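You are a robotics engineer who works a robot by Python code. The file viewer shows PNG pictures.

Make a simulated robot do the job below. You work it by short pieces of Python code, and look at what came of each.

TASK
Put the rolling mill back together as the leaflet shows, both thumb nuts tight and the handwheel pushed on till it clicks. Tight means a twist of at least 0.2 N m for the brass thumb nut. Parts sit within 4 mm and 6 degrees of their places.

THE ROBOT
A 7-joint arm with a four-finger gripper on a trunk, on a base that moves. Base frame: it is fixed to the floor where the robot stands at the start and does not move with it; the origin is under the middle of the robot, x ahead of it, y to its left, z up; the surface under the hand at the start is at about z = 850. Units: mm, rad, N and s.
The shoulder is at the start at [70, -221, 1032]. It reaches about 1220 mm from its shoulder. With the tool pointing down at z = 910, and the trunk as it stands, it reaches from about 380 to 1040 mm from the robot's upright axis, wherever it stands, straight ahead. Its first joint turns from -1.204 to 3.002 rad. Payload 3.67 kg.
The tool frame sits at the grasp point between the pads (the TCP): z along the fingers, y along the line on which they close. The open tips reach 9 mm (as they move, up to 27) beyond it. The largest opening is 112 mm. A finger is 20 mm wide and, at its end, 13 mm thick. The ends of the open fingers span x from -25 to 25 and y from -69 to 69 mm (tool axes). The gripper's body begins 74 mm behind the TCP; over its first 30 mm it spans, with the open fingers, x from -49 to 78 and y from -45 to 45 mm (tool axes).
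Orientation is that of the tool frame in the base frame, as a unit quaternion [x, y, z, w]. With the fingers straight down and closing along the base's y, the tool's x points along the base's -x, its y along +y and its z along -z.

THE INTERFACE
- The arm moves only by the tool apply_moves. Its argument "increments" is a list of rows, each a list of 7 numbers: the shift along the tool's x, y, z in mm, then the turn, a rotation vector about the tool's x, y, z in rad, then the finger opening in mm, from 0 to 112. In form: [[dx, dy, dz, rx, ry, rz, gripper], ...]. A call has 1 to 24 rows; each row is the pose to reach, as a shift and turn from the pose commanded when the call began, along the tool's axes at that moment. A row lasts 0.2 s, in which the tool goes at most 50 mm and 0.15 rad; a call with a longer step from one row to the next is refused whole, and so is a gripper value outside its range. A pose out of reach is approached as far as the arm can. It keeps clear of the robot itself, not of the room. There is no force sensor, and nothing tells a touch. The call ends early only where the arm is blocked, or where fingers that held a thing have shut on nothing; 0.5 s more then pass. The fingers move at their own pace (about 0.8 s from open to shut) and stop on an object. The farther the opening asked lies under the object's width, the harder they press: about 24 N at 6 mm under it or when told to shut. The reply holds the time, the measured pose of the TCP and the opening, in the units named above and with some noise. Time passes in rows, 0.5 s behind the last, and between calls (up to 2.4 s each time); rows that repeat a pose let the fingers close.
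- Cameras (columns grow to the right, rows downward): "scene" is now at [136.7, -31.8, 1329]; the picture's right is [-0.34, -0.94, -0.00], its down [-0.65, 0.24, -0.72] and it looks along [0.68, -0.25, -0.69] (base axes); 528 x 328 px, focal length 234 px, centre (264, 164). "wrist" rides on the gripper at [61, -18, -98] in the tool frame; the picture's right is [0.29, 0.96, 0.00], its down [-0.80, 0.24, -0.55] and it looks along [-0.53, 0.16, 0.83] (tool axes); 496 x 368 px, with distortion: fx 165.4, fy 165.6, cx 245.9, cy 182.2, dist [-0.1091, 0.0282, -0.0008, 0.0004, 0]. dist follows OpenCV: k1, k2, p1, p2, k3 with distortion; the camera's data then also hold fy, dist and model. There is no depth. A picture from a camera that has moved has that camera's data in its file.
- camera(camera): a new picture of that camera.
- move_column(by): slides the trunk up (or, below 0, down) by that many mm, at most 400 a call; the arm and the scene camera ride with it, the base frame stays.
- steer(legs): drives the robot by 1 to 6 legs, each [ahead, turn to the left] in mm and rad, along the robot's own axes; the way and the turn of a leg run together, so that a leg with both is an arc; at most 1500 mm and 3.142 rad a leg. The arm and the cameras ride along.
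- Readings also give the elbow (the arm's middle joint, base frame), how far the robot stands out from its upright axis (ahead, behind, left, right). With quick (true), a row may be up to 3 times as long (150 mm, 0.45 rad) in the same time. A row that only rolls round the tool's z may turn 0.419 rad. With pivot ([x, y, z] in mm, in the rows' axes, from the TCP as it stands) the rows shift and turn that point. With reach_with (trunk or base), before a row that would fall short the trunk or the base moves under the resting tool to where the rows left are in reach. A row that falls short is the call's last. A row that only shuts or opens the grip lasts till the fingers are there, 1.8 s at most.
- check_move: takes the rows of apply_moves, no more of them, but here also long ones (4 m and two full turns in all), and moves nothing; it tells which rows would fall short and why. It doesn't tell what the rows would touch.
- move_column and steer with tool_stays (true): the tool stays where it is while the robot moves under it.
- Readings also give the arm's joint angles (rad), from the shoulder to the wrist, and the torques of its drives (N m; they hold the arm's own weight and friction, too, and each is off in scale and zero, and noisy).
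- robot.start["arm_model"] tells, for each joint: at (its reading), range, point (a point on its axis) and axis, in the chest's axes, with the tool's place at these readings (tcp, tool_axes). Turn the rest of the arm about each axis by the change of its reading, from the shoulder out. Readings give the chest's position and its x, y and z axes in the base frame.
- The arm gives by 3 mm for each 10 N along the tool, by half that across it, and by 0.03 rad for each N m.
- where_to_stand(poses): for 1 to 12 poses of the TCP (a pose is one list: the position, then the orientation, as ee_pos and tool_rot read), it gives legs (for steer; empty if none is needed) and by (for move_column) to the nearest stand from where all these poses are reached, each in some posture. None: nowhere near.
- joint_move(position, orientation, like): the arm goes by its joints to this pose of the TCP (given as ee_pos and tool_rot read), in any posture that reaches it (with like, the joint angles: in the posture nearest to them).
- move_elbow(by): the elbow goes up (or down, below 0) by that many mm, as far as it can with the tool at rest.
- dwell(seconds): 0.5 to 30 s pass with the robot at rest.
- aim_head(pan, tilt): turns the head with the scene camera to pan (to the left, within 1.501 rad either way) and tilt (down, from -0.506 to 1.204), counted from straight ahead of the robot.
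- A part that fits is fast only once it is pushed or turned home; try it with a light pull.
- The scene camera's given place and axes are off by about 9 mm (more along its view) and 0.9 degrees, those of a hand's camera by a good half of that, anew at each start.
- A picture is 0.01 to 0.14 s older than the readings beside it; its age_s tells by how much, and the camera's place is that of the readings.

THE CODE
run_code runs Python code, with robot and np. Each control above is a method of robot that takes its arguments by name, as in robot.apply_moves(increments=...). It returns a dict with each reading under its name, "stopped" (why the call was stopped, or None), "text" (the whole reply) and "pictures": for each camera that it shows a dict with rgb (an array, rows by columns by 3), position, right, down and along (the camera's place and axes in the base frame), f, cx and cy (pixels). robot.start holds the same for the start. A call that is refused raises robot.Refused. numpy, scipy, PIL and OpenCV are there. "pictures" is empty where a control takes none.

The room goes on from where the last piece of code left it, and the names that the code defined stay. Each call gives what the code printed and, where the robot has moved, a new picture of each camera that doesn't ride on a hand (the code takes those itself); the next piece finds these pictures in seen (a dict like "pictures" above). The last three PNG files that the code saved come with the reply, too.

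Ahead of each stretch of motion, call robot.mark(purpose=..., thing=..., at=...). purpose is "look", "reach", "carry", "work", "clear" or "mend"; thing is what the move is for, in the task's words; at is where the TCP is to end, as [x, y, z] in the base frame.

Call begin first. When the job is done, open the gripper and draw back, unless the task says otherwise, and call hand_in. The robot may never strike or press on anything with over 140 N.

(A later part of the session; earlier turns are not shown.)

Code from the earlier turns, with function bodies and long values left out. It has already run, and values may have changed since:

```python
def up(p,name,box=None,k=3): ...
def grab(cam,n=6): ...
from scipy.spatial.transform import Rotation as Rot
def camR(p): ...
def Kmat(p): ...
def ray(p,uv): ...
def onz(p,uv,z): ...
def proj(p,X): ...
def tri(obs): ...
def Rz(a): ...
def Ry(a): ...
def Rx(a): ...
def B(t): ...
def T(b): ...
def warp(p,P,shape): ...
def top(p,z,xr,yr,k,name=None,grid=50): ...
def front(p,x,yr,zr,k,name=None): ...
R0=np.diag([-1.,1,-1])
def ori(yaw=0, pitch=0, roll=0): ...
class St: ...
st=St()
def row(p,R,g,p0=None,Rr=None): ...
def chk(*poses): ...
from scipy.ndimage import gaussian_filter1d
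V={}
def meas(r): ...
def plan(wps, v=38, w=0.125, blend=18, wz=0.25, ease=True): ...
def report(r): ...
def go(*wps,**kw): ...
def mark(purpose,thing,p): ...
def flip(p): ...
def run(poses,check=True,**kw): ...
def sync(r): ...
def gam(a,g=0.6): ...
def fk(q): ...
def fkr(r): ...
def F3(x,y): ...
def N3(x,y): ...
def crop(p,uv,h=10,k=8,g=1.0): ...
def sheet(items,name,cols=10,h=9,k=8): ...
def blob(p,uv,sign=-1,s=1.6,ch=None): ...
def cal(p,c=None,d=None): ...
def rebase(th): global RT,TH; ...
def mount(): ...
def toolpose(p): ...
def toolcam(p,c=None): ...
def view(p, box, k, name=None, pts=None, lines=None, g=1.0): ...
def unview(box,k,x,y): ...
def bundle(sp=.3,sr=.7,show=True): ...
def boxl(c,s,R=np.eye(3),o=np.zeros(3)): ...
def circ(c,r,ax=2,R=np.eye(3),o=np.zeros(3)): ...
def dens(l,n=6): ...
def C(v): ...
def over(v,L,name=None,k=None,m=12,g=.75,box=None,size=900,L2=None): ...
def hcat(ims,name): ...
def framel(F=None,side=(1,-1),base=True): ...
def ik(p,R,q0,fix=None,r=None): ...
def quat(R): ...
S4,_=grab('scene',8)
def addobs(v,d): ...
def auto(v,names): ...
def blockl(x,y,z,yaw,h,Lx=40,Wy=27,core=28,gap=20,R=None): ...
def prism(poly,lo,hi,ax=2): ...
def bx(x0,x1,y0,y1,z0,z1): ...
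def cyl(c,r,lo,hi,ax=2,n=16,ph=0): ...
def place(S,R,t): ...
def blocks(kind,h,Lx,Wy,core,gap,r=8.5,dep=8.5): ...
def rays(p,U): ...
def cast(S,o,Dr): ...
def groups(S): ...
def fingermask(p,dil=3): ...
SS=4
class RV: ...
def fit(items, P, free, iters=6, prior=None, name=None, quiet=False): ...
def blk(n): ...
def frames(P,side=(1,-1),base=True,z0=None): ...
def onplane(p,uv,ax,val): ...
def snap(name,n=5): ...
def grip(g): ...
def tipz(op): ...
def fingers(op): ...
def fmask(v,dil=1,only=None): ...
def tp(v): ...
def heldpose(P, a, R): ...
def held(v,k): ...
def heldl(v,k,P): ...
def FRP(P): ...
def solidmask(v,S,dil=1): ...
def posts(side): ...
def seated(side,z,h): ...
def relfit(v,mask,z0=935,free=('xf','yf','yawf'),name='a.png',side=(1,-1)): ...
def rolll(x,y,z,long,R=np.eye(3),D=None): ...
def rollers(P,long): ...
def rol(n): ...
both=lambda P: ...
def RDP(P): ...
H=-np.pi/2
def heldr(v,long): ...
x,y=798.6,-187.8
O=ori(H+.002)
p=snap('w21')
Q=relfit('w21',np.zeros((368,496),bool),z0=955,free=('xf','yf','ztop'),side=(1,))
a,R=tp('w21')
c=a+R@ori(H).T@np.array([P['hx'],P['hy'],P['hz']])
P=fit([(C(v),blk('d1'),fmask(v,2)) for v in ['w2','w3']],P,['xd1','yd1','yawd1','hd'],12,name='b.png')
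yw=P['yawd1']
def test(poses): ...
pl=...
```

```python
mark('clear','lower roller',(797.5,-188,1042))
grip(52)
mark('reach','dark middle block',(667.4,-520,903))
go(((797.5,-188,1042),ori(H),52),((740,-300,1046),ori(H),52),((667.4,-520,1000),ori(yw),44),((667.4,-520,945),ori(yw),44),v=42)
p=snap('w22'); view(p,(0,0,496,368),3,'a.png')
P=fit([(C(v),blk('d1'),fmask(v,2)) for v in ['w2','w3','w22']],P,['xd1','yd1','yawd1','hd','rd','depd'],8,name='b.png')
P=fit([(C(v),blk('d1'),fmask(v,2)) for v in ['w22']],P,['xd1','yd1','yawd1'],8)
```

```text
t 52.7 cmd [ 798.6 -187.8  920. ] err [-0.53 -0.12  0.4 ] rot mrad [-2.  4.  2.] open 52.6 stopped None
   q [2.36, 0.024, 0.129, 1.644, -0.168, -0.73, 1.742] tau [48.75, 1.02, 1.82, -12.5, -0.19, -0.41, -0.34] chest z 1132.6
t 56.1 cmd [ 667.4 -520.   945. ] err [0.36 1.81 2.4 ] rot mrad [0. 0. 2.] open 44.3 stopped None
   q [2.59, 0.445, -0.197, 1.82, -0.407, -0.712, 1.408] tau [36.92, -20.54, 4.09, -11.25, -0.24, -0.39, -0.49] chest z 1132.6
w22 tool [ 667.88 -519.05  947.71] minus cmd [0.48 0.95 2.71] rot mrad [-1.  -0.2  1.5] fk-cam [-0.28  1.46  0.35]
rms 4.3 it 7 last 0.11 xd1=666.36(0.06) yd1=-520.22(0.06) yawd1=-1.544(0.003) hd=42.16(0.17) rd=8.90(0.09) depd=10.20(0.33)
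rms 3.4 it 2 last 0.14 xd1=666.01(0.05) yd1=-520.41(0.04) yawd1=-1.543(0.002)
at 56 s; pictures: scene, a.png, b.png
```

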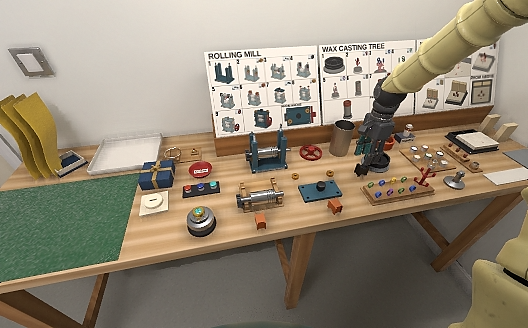

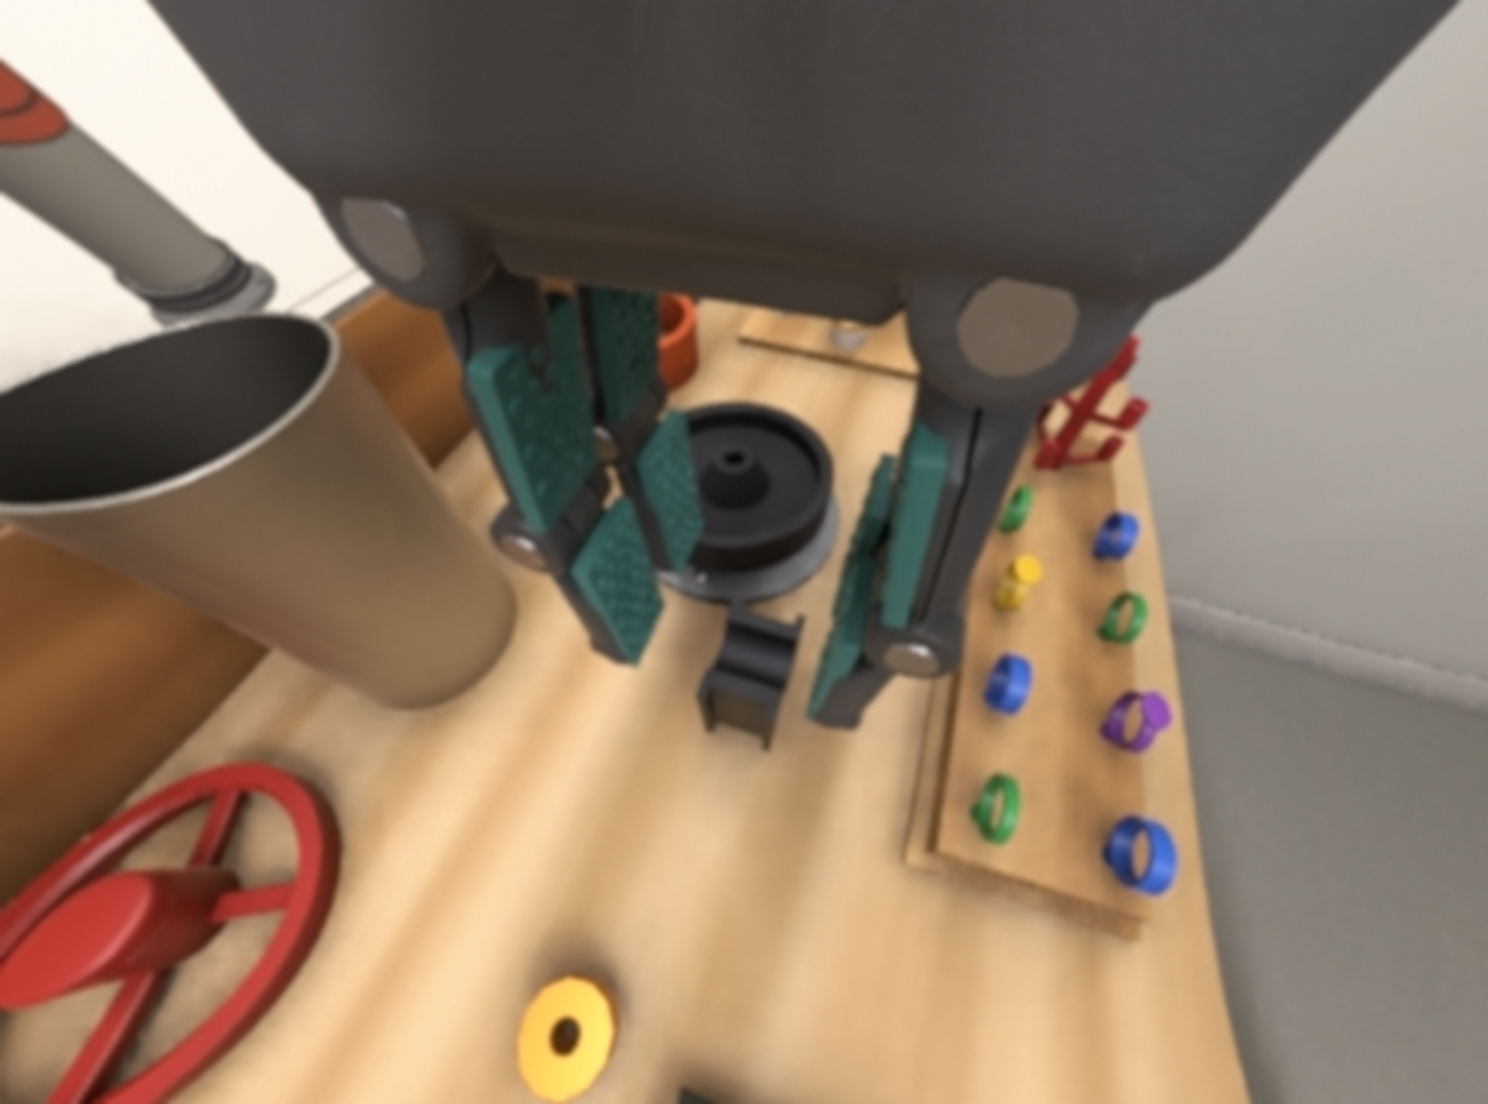

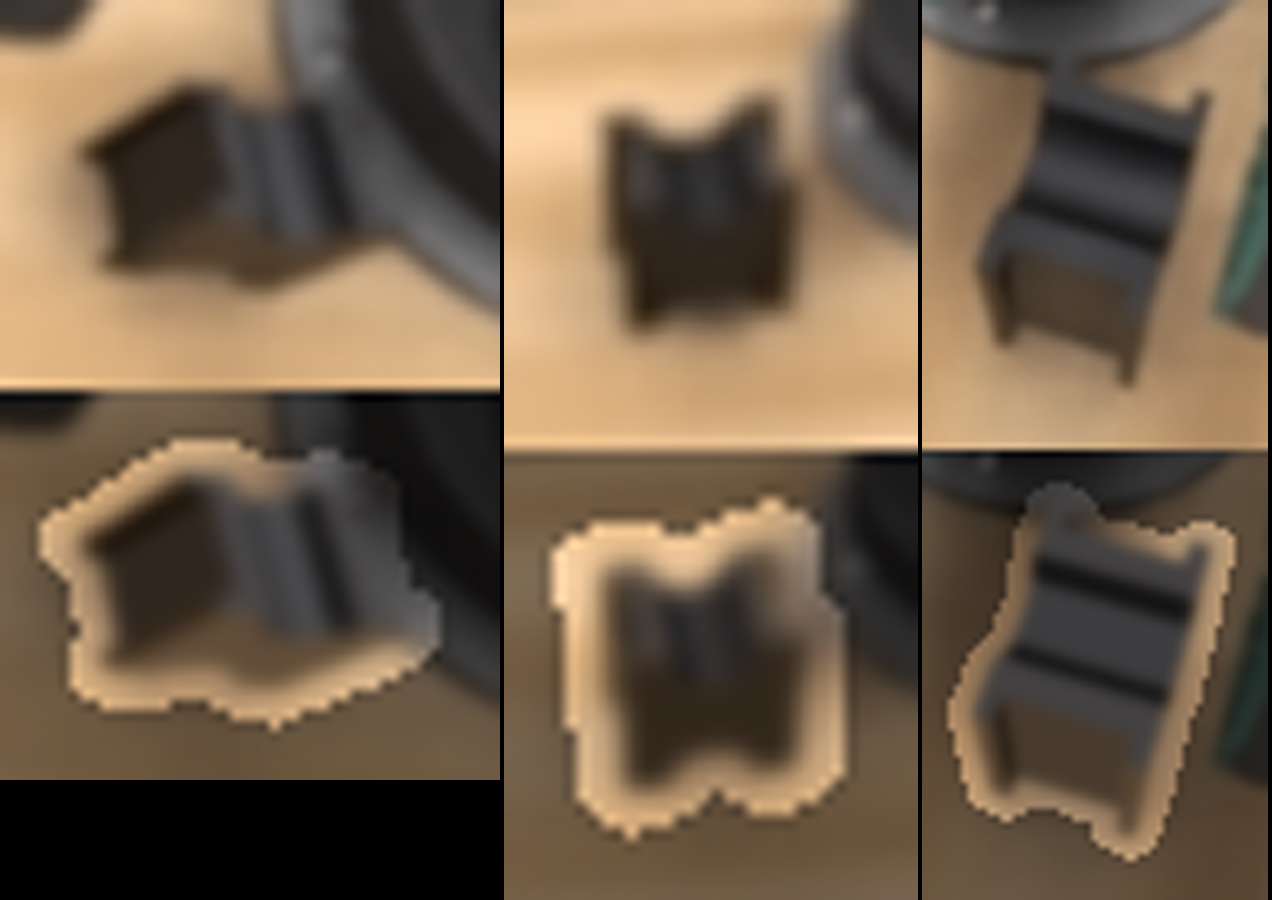

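```python
P['hd']=42.8
def pick(n,z,op=40,nm=None):
    off=st.ap-st.p; dy=Rot.from_matrix(st.aR@st.R.T).as_rotvec()[2]
    t=np.array([P['x'+n],P['y'+n],z])-off*np.array([1,1,.6])
    go((t,ori(P['yaw'+n]-dy),op),v=16)
    if st.mp[2]-st.p[2]>4.5: raise RuntimeError('touch')
    grip(18); snap(nm)
def inhand(n,v,name=None):
    k=n[0]; a,R=tp(v); h=(R@R0.T).T@(np.array([P['x'+n],P['y'+n],P['zt']])-a); print('by readings',h)
    P.update(hx=h[0],hy=-.4,hz=h[2],rx=0,ry=0,rz=0)
    P.update(fit([(C(v),held(v,k),fmask(v,1,'R')|~solidmask(v,held(v,k)(P)[:-4],5))],P,['hx','hy'],6,name=name))
def align(v,k,side):
    global P
    Q=fit([(C(v),held(v,k),fmask(v,1,'R')|~solidmask(v,held(v,k)(P)[:-4],5)|solidmask(v,frames(P,(side,),False,950)[2:],1))],P,['hx','hy'],4)
    m=fmask(v,2)|solidmask(v,held(v,k)(P)[:-4],1)
    Q=relfit(v,m,free=('xf','yf','yawf','ztop'),name='b.png')
    c=heldpose(P,*tp(v))[1]; s=np.array([Q['xf']-side*Q['yawf']*Q['fb'],Q['yf']+side*Q['fb'],Q['ztop']])
    print('block',c,'slot',s,'shift',s-c,'yaw diff',Q['yawf']-Rot.from_matrix(tp(v)[1]@R0.T).as_rotvec()[2])
    L=heldl(v,k,P); Ps=P; P=Q; L2=posts(side); P=Ps
    over(v,L,'c.png',box=(195,150,295,260),k=9,L2=L2,g=.6)
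    return s-c
pick('d1',905,nm='w23'); i1=view(V['w23'],(170,130,320,270),5,g=.7)
mark('carry','dark middle block',(796.7,-247.3,959))
go(((666,-515,985),st.R,18),((715,-340,1065),ori(-.55),18),((797,-247.3,1065),ori(),18),((797,-247.3,1040),ori(),18),w=.14)
p=snap('w24'); hcat([i1,view(p,(170,130,320,270),5,g=.7)],'a.png')
inhand('d1','w23'); d=align('w24','d',-1)
```

```text
t 57.3 cmd [ 665.53 -521.36  903.38] err [0.18 0.61 0.52] rot mrad [-1.  3.  2.] open 40.3 stopped None
   q [2.525, 0.461, -0.194, 1.824, -0.419, -0.644, 1.422] tau [38.29, -18.29, 2.9, -10.23, -0.11, -0.62, -0.45] chest z 1132.6
t 58.0 cmd [ 665.53 -521.36  903.38] err [0.14 0.71 0.02] rot mrad [1. 2. 2.] open 26.3 stopped None
   q [2.525, 0.461, -0.194, 1.824, -0.419, -0.646, 1.422] tau [38.48, -18.32, 4.1, -11.12, -0.16, -0.28, -0.39] chest z 1132.6
w23 tool [ 665.6  -521.96  902.86] minus cmd [ 0.07 -0.59 -0.52] rot mrad [1.  1.2 2.3] fk-cam [-0.22  1.68  0.62]
t 62.1 cmd [ 797.  -247.3 1040. ] err [ 0.21 -1.7   3.9 ] rot mrad [-3.  6.  1.] open 26.3 stopped None
   q [2.443, 0.377, 0.407, 1.613, -0.639, -1.042, 0.435] tau [46.42, -8.13, 9.02, -14.31, -0.41, -0.51, -0.3] chest z 1132.1
w24 tool [ 796.38 -249.8  1043.91] minus cmd [-0.62 -2.5   3.91] rot mrad [-2.   4.8  3. ] fk-cam [0.33 0.82 0.39]
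by readings [ -1.48   0.51 -52.56]
rms 4.6 it 3 last 0.07 hx=-1.50(0.05) hy=0.22(0.08)
rms 6.9 it 1 last 0.15 hx=-1.45(0.06) hy=0.09(0.07)
rms 9.4 it 4 last 0.84 xf=797.77(0.13) yf=-193.30(0.20) yawf=0.030(0.002) ztop=978.87(0.35)
block [ 794.62 -249.68  991.36] slot [ 799.33 -246.08  978.87] shift [  4.71   3.6  -12.49] yaw diff 0.026619702968767516
w24 (195, 150, 295, 260) 9
at 62 s; pictures: scene, a.png, b.png, c.png
```

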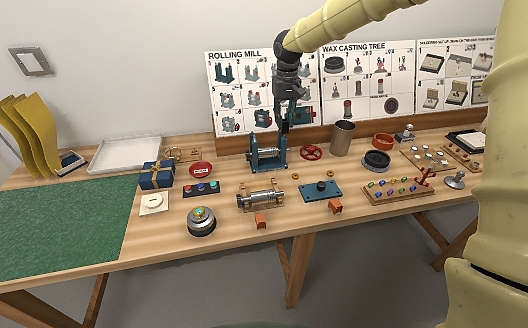

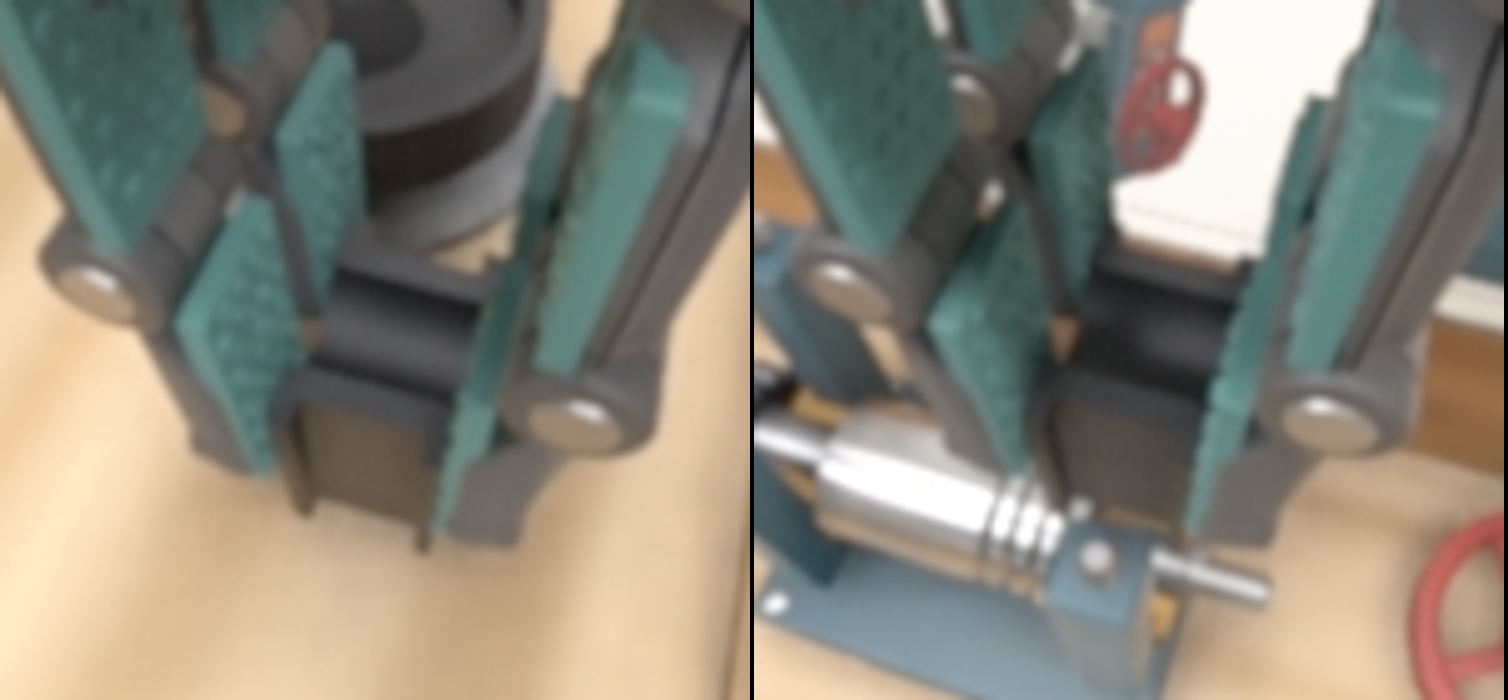

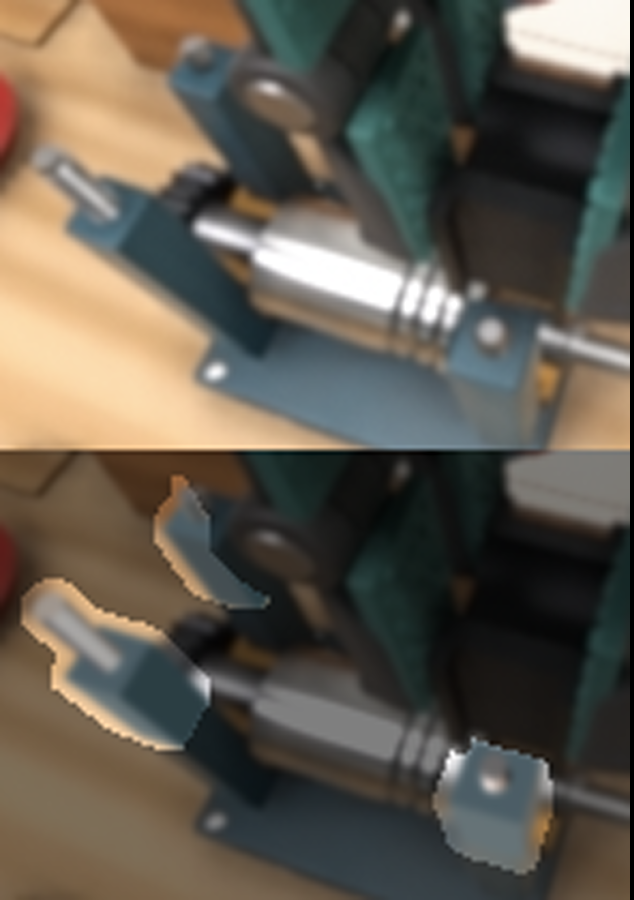

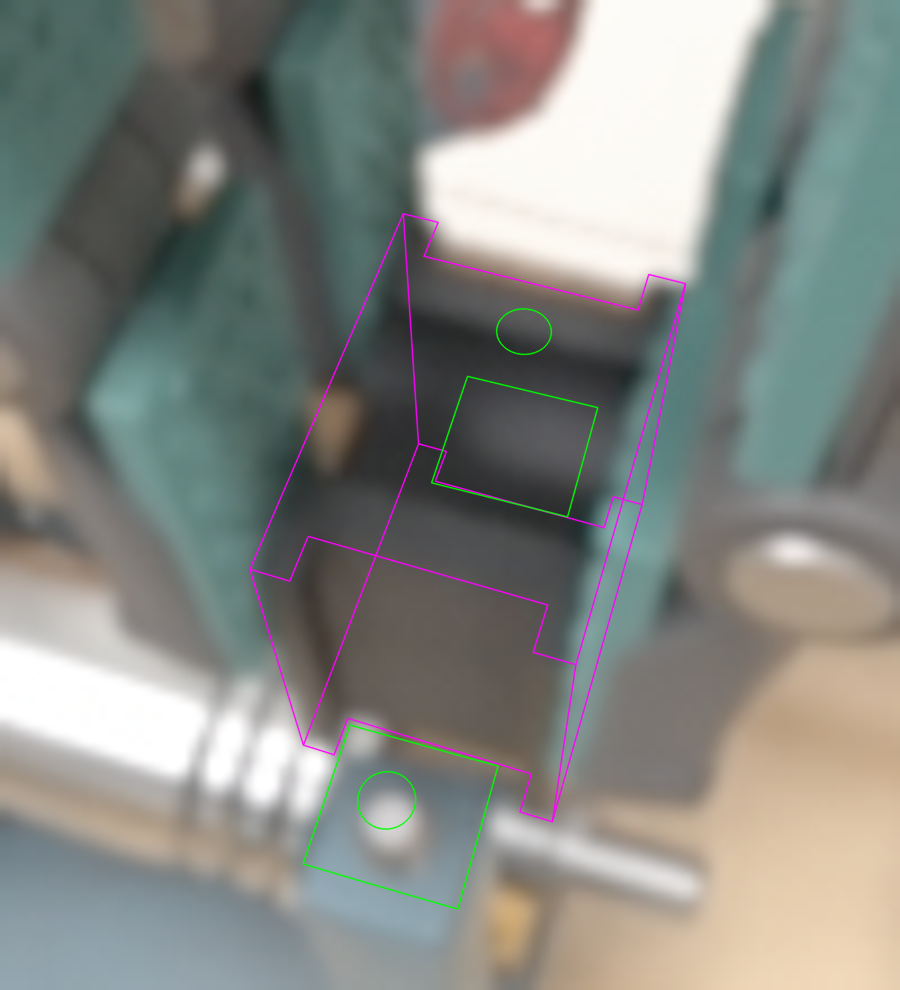

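```python
GAM=2.2
class RV2(RV0 if 'RV0' in globals() else RV):
    def res(s,S,upd=False):
        fid=cast(S,s.o,s.D); gid=np.where(fid>=0,s.g[fid],-1); u,inv=np.unique(np.r_[-1,gid],return_inverse=True); inv=inv[1:]
        A=np.bincount(s.pix*len(u)+inv,minlength=s.h*s.w*len(u)).reshape(s.h,s.w,len(u)).astype(np.float32)/SS**2
        A=gaussian_filter1d(gaussian_filter1d(A,s.sig,axis=0,mode='nearest'),s.sig,axis=1,mode='nearest')
        L=(s.I/255)**GAM; bg=(s.bg/255)**GAM; dl=(GAM*(np.maximum(s.I.mean(2),45)/255)**(GAM-1)/255)[s.M]
        y=(L-A[...,:1]*bg)[s.M]; a=A[s.M][:,1:]; w=s.wt/dl**2; aw=a*w[:,None]
        mean=(a.T@L[s.M])/(a.sum(0)[:,None]+1e-6); lam=.15*np.median(w)
        c=np.linalg.solve(aw.T@a+lam*np.eye(a.shape[1]),aw.T@y+lam*mean); e=(a@c-y)/dl[:,None]
        if upd:
            n=np.linalg.norm(e,axis=1); s.wt=1/(1+(n/max(12,2.5*np.median(n)))**2); s.syn=255*np.clip(A[...,:1]*bg+A[...,1:]@c,0,1)**(1/GAM)
        return (e*np.sqrt(s.wt)[:,None]).ravel()
if 'RV0' not in globals(): RV0=RV
RV=RV2
for GAM in (1.0,2.2):
    for SIG in (.8,1.0):
        print(GAM,SIG,end=' '); Q=fit([(C('w22'),blk('d1'),fmask('w22',2))],P,['xd1','yd1','yawd1','Lx','Wy','core','gap','hd'],4)
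```

```text
1.0 0.8 rms 3.0 it 3 last 0.36 xd1=665.99(0.04) yd1=-520.12(0.08) yawd1=-1.556(0.002) Lx=37.83(0.18) Wy=25.64(0.10) core=28.77(0.15) gap=19.66(0.14) hd=43.21(0.21)
1.0 1.0 rms 2.9 it 3 last 0.45 xd1=665.91(0.04) yd1=-519.94(0.09) yawd1=-1.555(0.002) Lx=37.66(0.23) Wy=25.53(0.11) core=28.62(0.17) gap=19.66(0.16) hd=43.72(0.24)
2.2 0.8 rms 3.1 it 3 last 1.39 xd1=665.91(0.04) yd1=-519.84(0.08) yawd1=-1.557(0.002) Lx=37.82(0.18) Wy=25.93(0.10) core=28.86(0.15) gap=19.24(0.14) hd=44.04(0.24)
2.2 1.0 rms 3.0 it 3 last 0.97 xd1=665.84(0.04) yd1=-519.68(0.09) yawd1=-1.556(0.002) Lx=37.71(0.20) Wy=26.04(0.10) core=28.80(0.19) gap=19.15(0.16) hd=44.47(0.27)
at 62 s; pictures: none, as the robot has not moved
```

```python
RV=RV0; SIG=.9
P.update(Lx=37.8,Wy=26.2,core=29,gap=19.6,hd=43.3,dz=0,zA=904.3,Bl=38)
DONE=['g+','g-','A']
def assembly(P):
    S=frames(P); o=np.array([P['xf'],P['yf'],0.]); R=Rz(P['yawf']); E=[]
    for n in DONE:
        if n=='A': E+=place(rollers(P,True),np.eye(3),(0,0,P['zA']))
        elif n=='B': E+=place(rollers(P,False),np.eye(3),(0,0,P['zA']+P['hd']))
        elif n[0] in 'gdo':
            z={'g':P['zs'],'d':P['zs']+P['hg'],'o':P['zs']+P['hg']+P['hd']}[n[0]]; k=n[0]
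            E+=place(blocks(k,P['h'+k],P['Lx'],P['Wy'],P['core'],P['gap'],P['r'+k],P['dep'+k]),np.eye(3),(0,P['fb']*(1 if n[1]=='+' else -1),z))
    E+=[cyl((sx*41.8,sy*60.2),3,P['zb'],P['zb']+1.2,2,8) for sx in (1,-1) for sy in (1,-1)]
    return place(S+place(E,R,o),np.eye(3),(0,0,P['dz']))
def locate(v,m,name='b.png',it=5):
    Q=fit([(C(v),assembly,m)],P,['xf','yf','dz'],it,name=name)
    for k in ('ztop','zs','zb','zA'): Q[k]+=Q['dz']
    Q['dz']=0; return Q
def align(v,k,side):
    global P
    Q=fit([(C(v),held(v,k),fmask(v,1,'R')|~solidmask(v,held(v,k)(P)[:-4],5)|solidmask(v,frames(P,(side,),False,950)[2:],1))],P,['hx','hy'],4)
    m=fmask(v,2)|solidmask(v,held(v,k)(P)[:-4],1)
    Q=locate(v,m)
    c=heldpose(P,*tp(v))[1]; s=np.array([Q['xf']-side*Q['yawf']*Q['fb'],Q['yf']+side*Q['fb'],Q['ztop']])
    print('block',c,'slot',s,'shift',s-c,'yaw diff',Q['yawf']-Rot.from_matrix(tp(v)[1]@R0.T).as_rotvec()[2])
    L=heldl(v,k,P); Ps=P; P=Q; L2=posts(side); P=Ps
    over(v,L,'c.png',box=(195,150,295,260),k=9,L2=L2,g=.6)
    return s-c
P['hy']=0
d=align('w24','d',-1)
```

```text
rms 6.5 it 2 last 0.15 hx=-1.39(0.06) hy=0.20(0.06)
rms 9.2 it 4 last 0.53 xf=795.82(0.06) yf=-194.59(0.10) dz=0.13(0.19)
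block [ 794.62 -249.91  991.36] slot [ 795.85 -247.38  979.19] shift [  1.23   2.53 -12.17] yaw diff -0.00240911470177822
w24 (195, 150, 295, 260) 9
at 62 s; pictures: b.png, c.png
```

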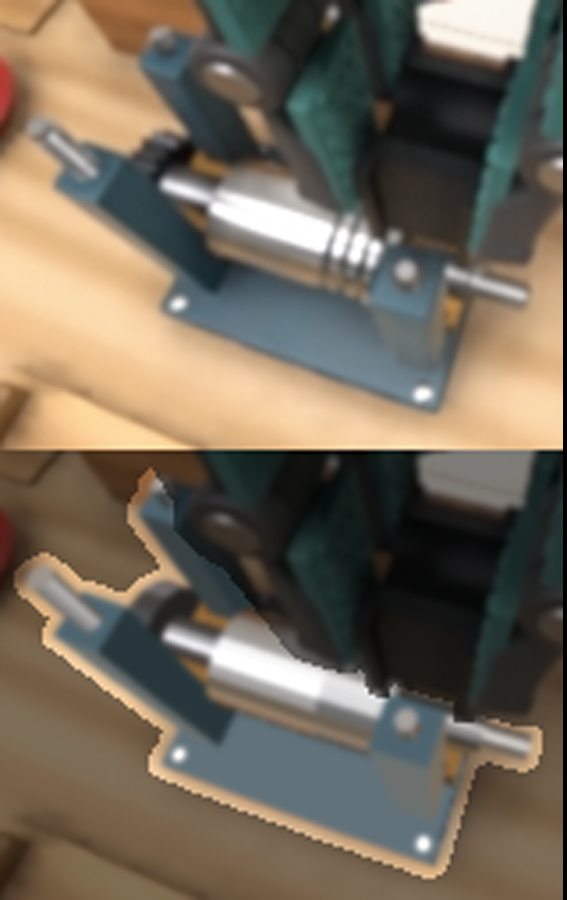

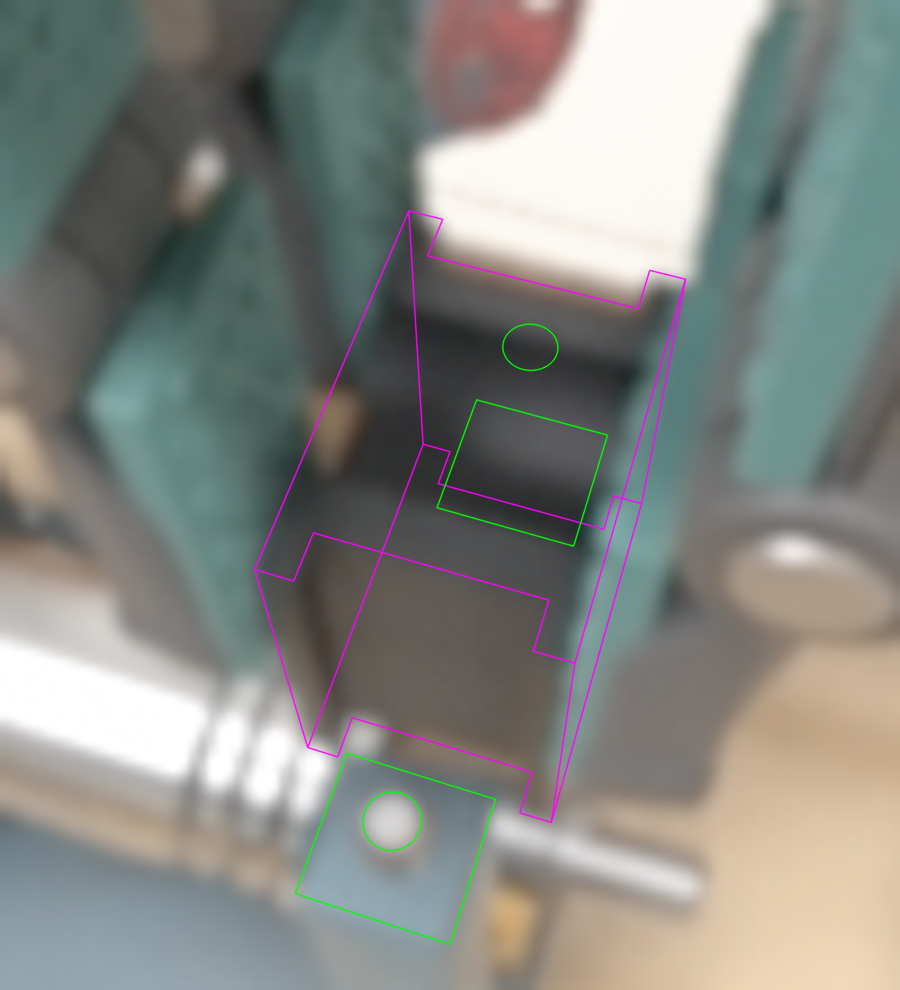

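```python
x,y=797.9,-246.3
run([((x,y,1037),ori(),18),((x,y,1034),ori(),18)])
p=snap('w25'); d=align('w25','d',-1)
```

```text
t 63.6 cmd [ 797.9 -246.3 1034. ] err [-1.34 -0.91  2.4 ] rot mrad [-3.  4.  1.] open 26.3 stopped None
   q [2.429, 0.38, 0.415, 1.614, -0.653, -1.035, 0.447] tau [47.8, -7.86, 10.18, -14.13, -0.34, -0.54, -0.33] chest z 1132.2
w25 tool [ 797.52 -248.37 1035.91] minus cmd [-0.38 -2.07  1.91] rot mrad [-1.6  3.3  2.4] fk-cam [0.29 1.1  0.08]
rms 5.9 it 3 last 0.15 hx=-1.86(0.07) hy=0.03(0.08)
rms 9.3 it 4 last 0.72 xf=796.31(0.06) yf=-194.97(0.10) dz=-0.19(0.18)
block [ 795.84 -248.45  983.36] slot [ 796.34 -247.75  978.87] shift [ 0.51  0.7  -4.49] yaw diff -0.001831783001047761
w25 (195, 150, 295, 260) 9
at 64 s; pictures: scene, b.png, c.png
```

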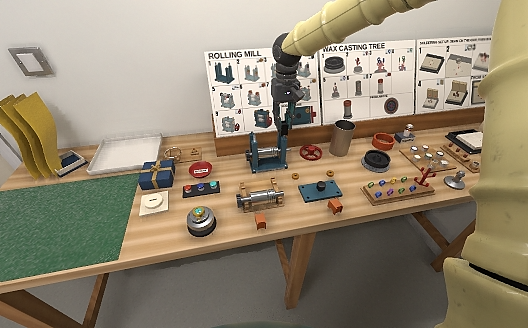

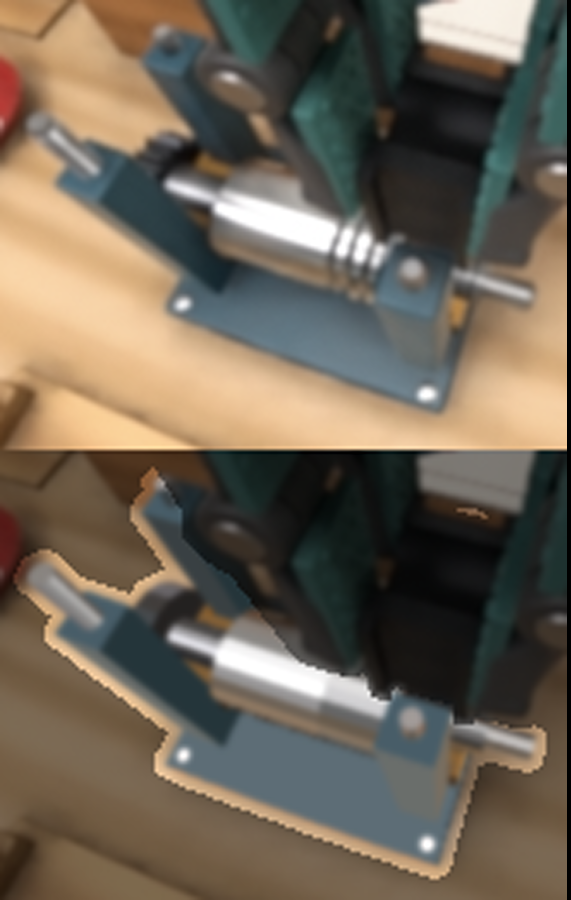

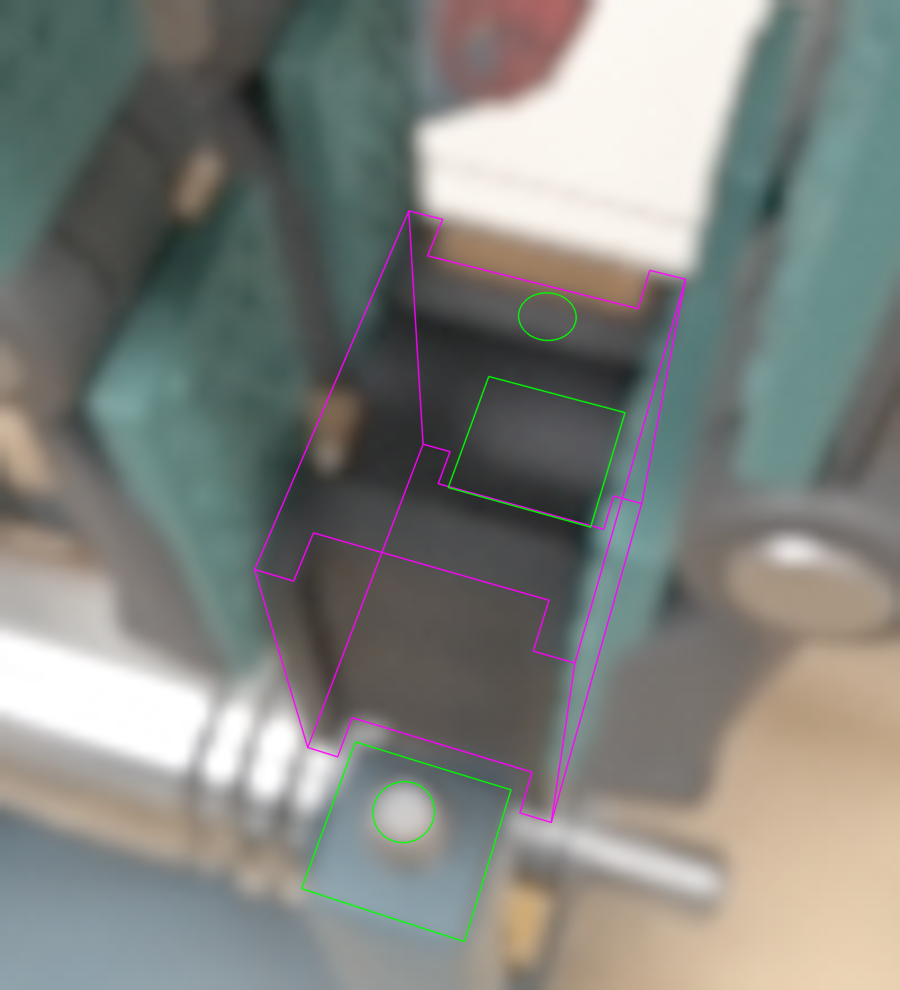

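```python
def enter(x,y,O,depth=11):
    z=st.p[2]; t0=st.last['joint torques'][0]
    run([((x,y,z-1.5),O,st.g),((x,y,z-4),O,st.g),((x,y,z-7.5),O,st.g),((x,y,z-depth),O,st.g)],check=False)
    ok=st.mp[2]-st.p[2]<3.6 and t0-st.last['joint torques'][0]<4.5; print('free',ok); return ok
if enter(798.3,-245.9,ori()):
    go(((798.2,-247,956.5),ori(),18),v=15)
p=snap('w26'); view(p,(0,0,496,368),3,'a.png',g=.8); print(heldpose(P,*tp('w26'))[1])
over('w26',heldl('w26','d',P),'c.png',box=(195,120,295,260),k=7,L2=posts(-1),g=.6);
```

```text
t 64.6 cmd [ 798.3 -245.9 1023. ] err [-0.5  -0.65 -1.  ] rot mrad [-3.  6.  1.] open 26.3 stopped None
   q [2.414, 0.375, 0.41, 1.618, -0.656, -1.014, 0.45] tau [47.93, -8.69, 9.69, -14.26, -0.28, -0.46, -0.5] chest z 1132.2
free True
t 66.2 cmd [ 798.2 -247.   956.5] err [ 0.15 -1.05  1.2 ] rot mrad [-2.  2. -1.] open 26.3 stopped None
   q [2.342, 0.367, 0.389, 1.639, -0.689, -0.916, 0.471] tau [47.29, -6.66, 8.33, -11.33, -0.54, -0.46, -0.32] chest z 1132.4
w26 tool [ 798.68 -247.73  956.65] minus cmd [ 0.48 -0.73  0.15] rot mrad [-0.4  4.6  0. ] fk-cam [-0.12  1.19  0.66]
[ 796.93 -247.76  904.1 ]
w26 (195, 120, 295, 260) 7
at 66 s; pictures: scene, a.png, c.png
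```

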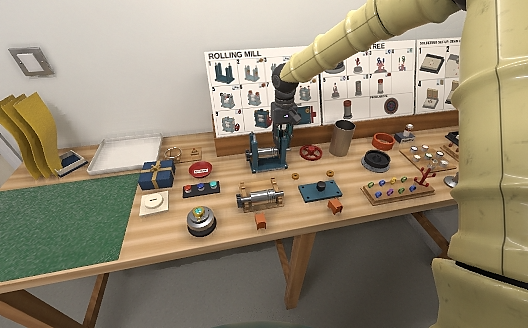

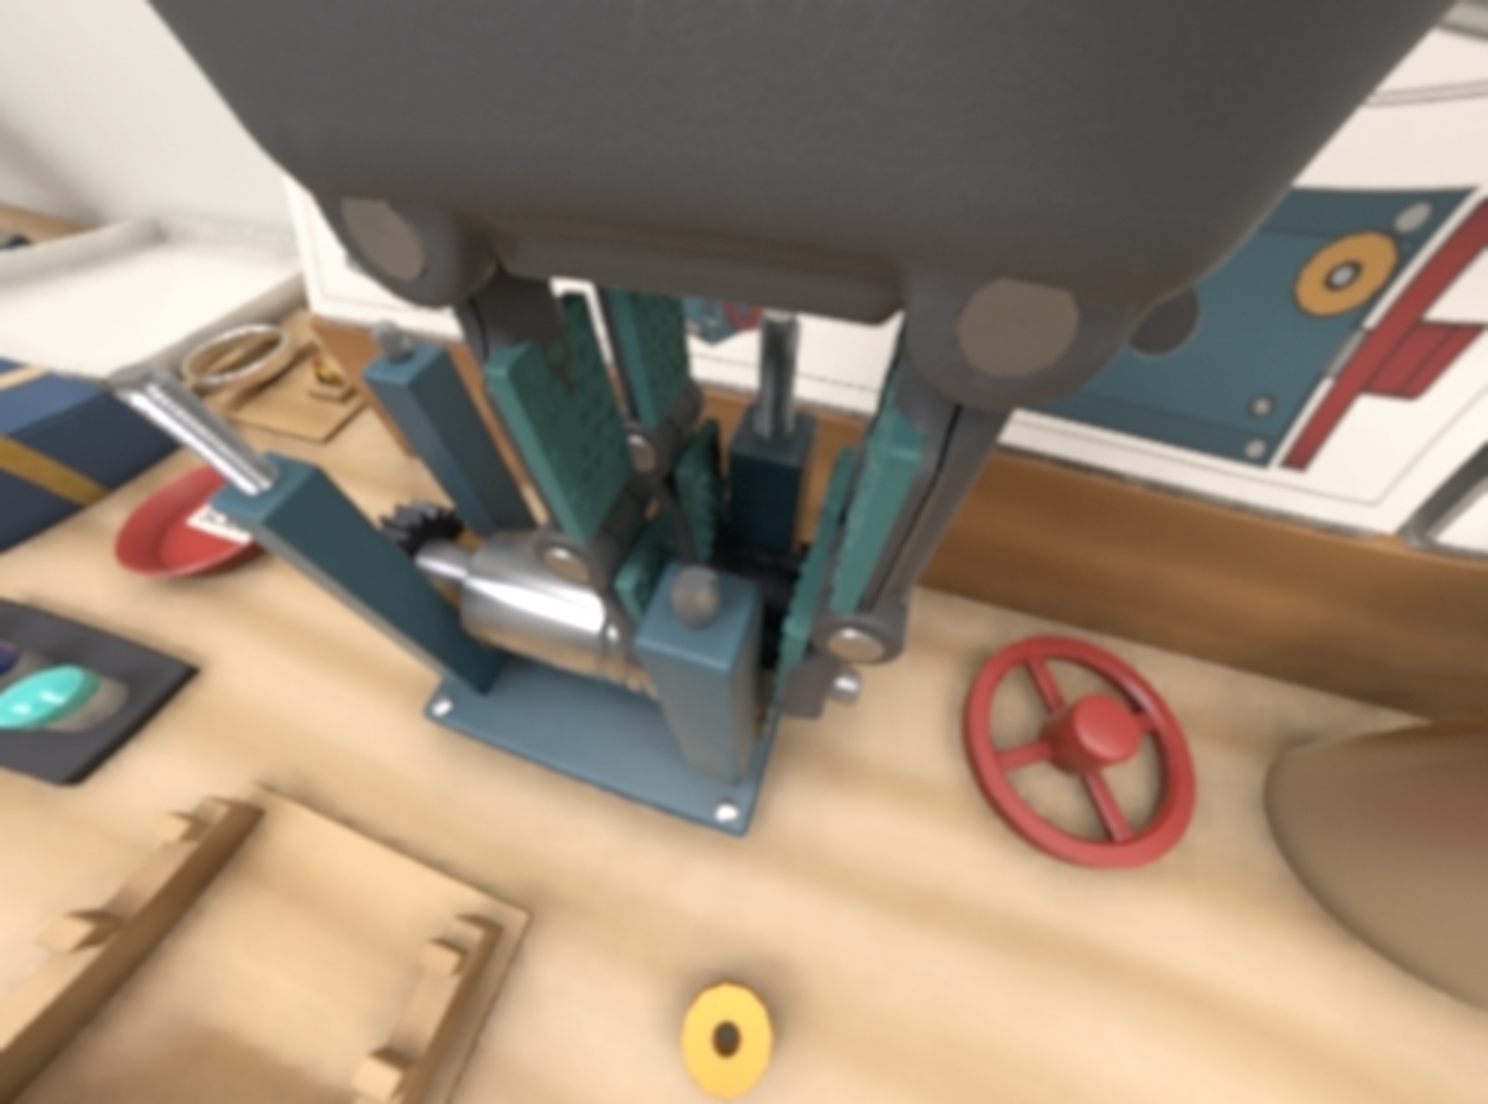

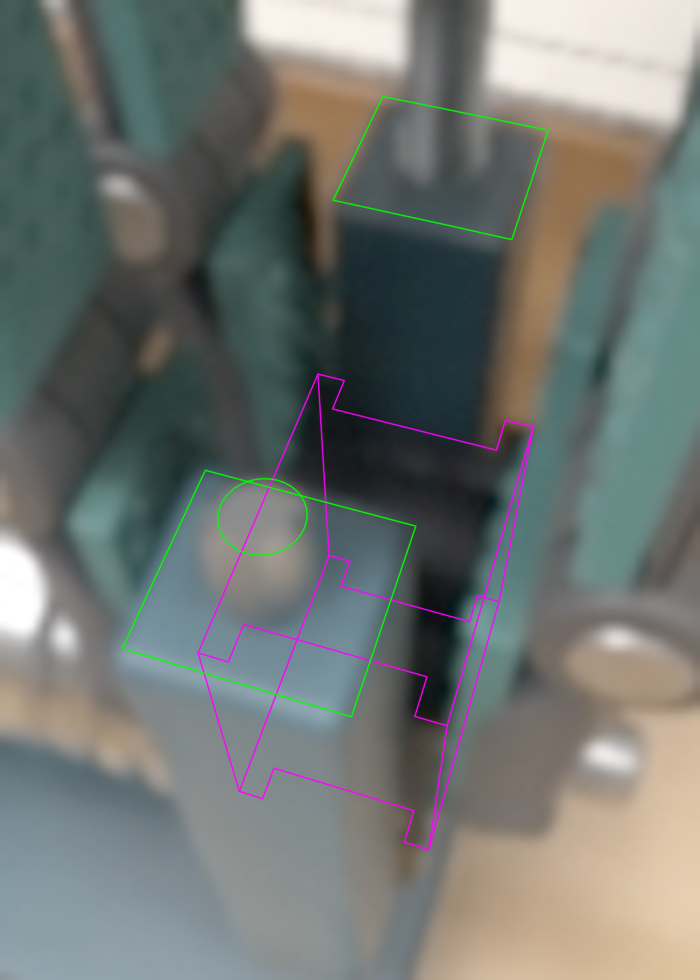

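```python
mark('clear','dark middle block',(640,-247,1085))
grip(40); DONE.append('d-')
go(((797.8,-247,1040),ori(),40),((640,-247,1085),ori(),40))
p=snap('w27'); view(p,(0,0,496,368),3,'a.png')
S7,_=grab('scene',6); up(S7,'b.png',(0,70,140,220),6)
over('w27',seated(-1,904,P['hd']),'c.png',L2=seated(1,884,20),size=1200)
for nm,uv in dict(b1=(390+262/14,135+580/14),b2=(390+345/14,135+645/14),b3=(390+445/14,135+712/14),t1=(390+465/14,135+755/14),t2=(390+895/14,135+868/14)).items(): print(nm,T(onz(S4,uv,850)))
print('leg',T(onz(S4,(310,295),0)),'stool',T(onz(S4,(145,213),0)),T(onz(S4,(103,220),0)),'cab',T(onz(S4,(77,237),0)),T(onz(S4,(42,321),0)),'wall',T(onz(S4,(297,157),0)))
```

```text
t 66.8 cmd [ 798.2 -247.   956.5] err [ 0.65 -1.83 -1.3 ] rot mrad [-2.  2. -1.] open 39.8 stopped None
   q [2.34, 0.367, 0.387, 1.639, -0.689, -0.915, 0.471] tau [46.8, -7.01, 8.2, -12.49, -0.28, -0.54, -0.35] chest z 1132.3
t 69.0 cmd [ 640. -247. 1085.] err [ 0.77 -0.51 -2.5 ] rot mrad [0. 0. 1.] open 39.8 stopped None
   q [2.731, 0.459, 0.342, 2.002, -0.677, -0.976, 0.562] tau [33.0, -11.07, 8.84, -12.95, -0.16, -0.54, -0.27] chest z 1132.7
w27 tool [ 640.86 -248.55 1082.95] minus cmd [ 0.86 -1.55 -2.05] rot mrad [-0.3  1.3  1.7] fk-cam [-0.04  0.41  1.05]
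w27 (202, 141, 292, 195) 13
b1 [882.42 658.99 850.  ]
b2 [881.3 627.  850. ]
b3 [884.11 594.53 850.  ]
t1 [874.12 578.16 850.  ]
t2 [945.31 508.26 850.  ]
leg [552.58 697.37   0.  ] stool [-467.34 1707.5     0.  ] [-783.87 1724.14    0.  ] cab [-928.6  1593.59    0.  ] [-923.25 1002.8     0.  ] wall [1096.47 2133.9     0.  ]
at 69 s; pictures: scene, a.png, b.png, c.png
```

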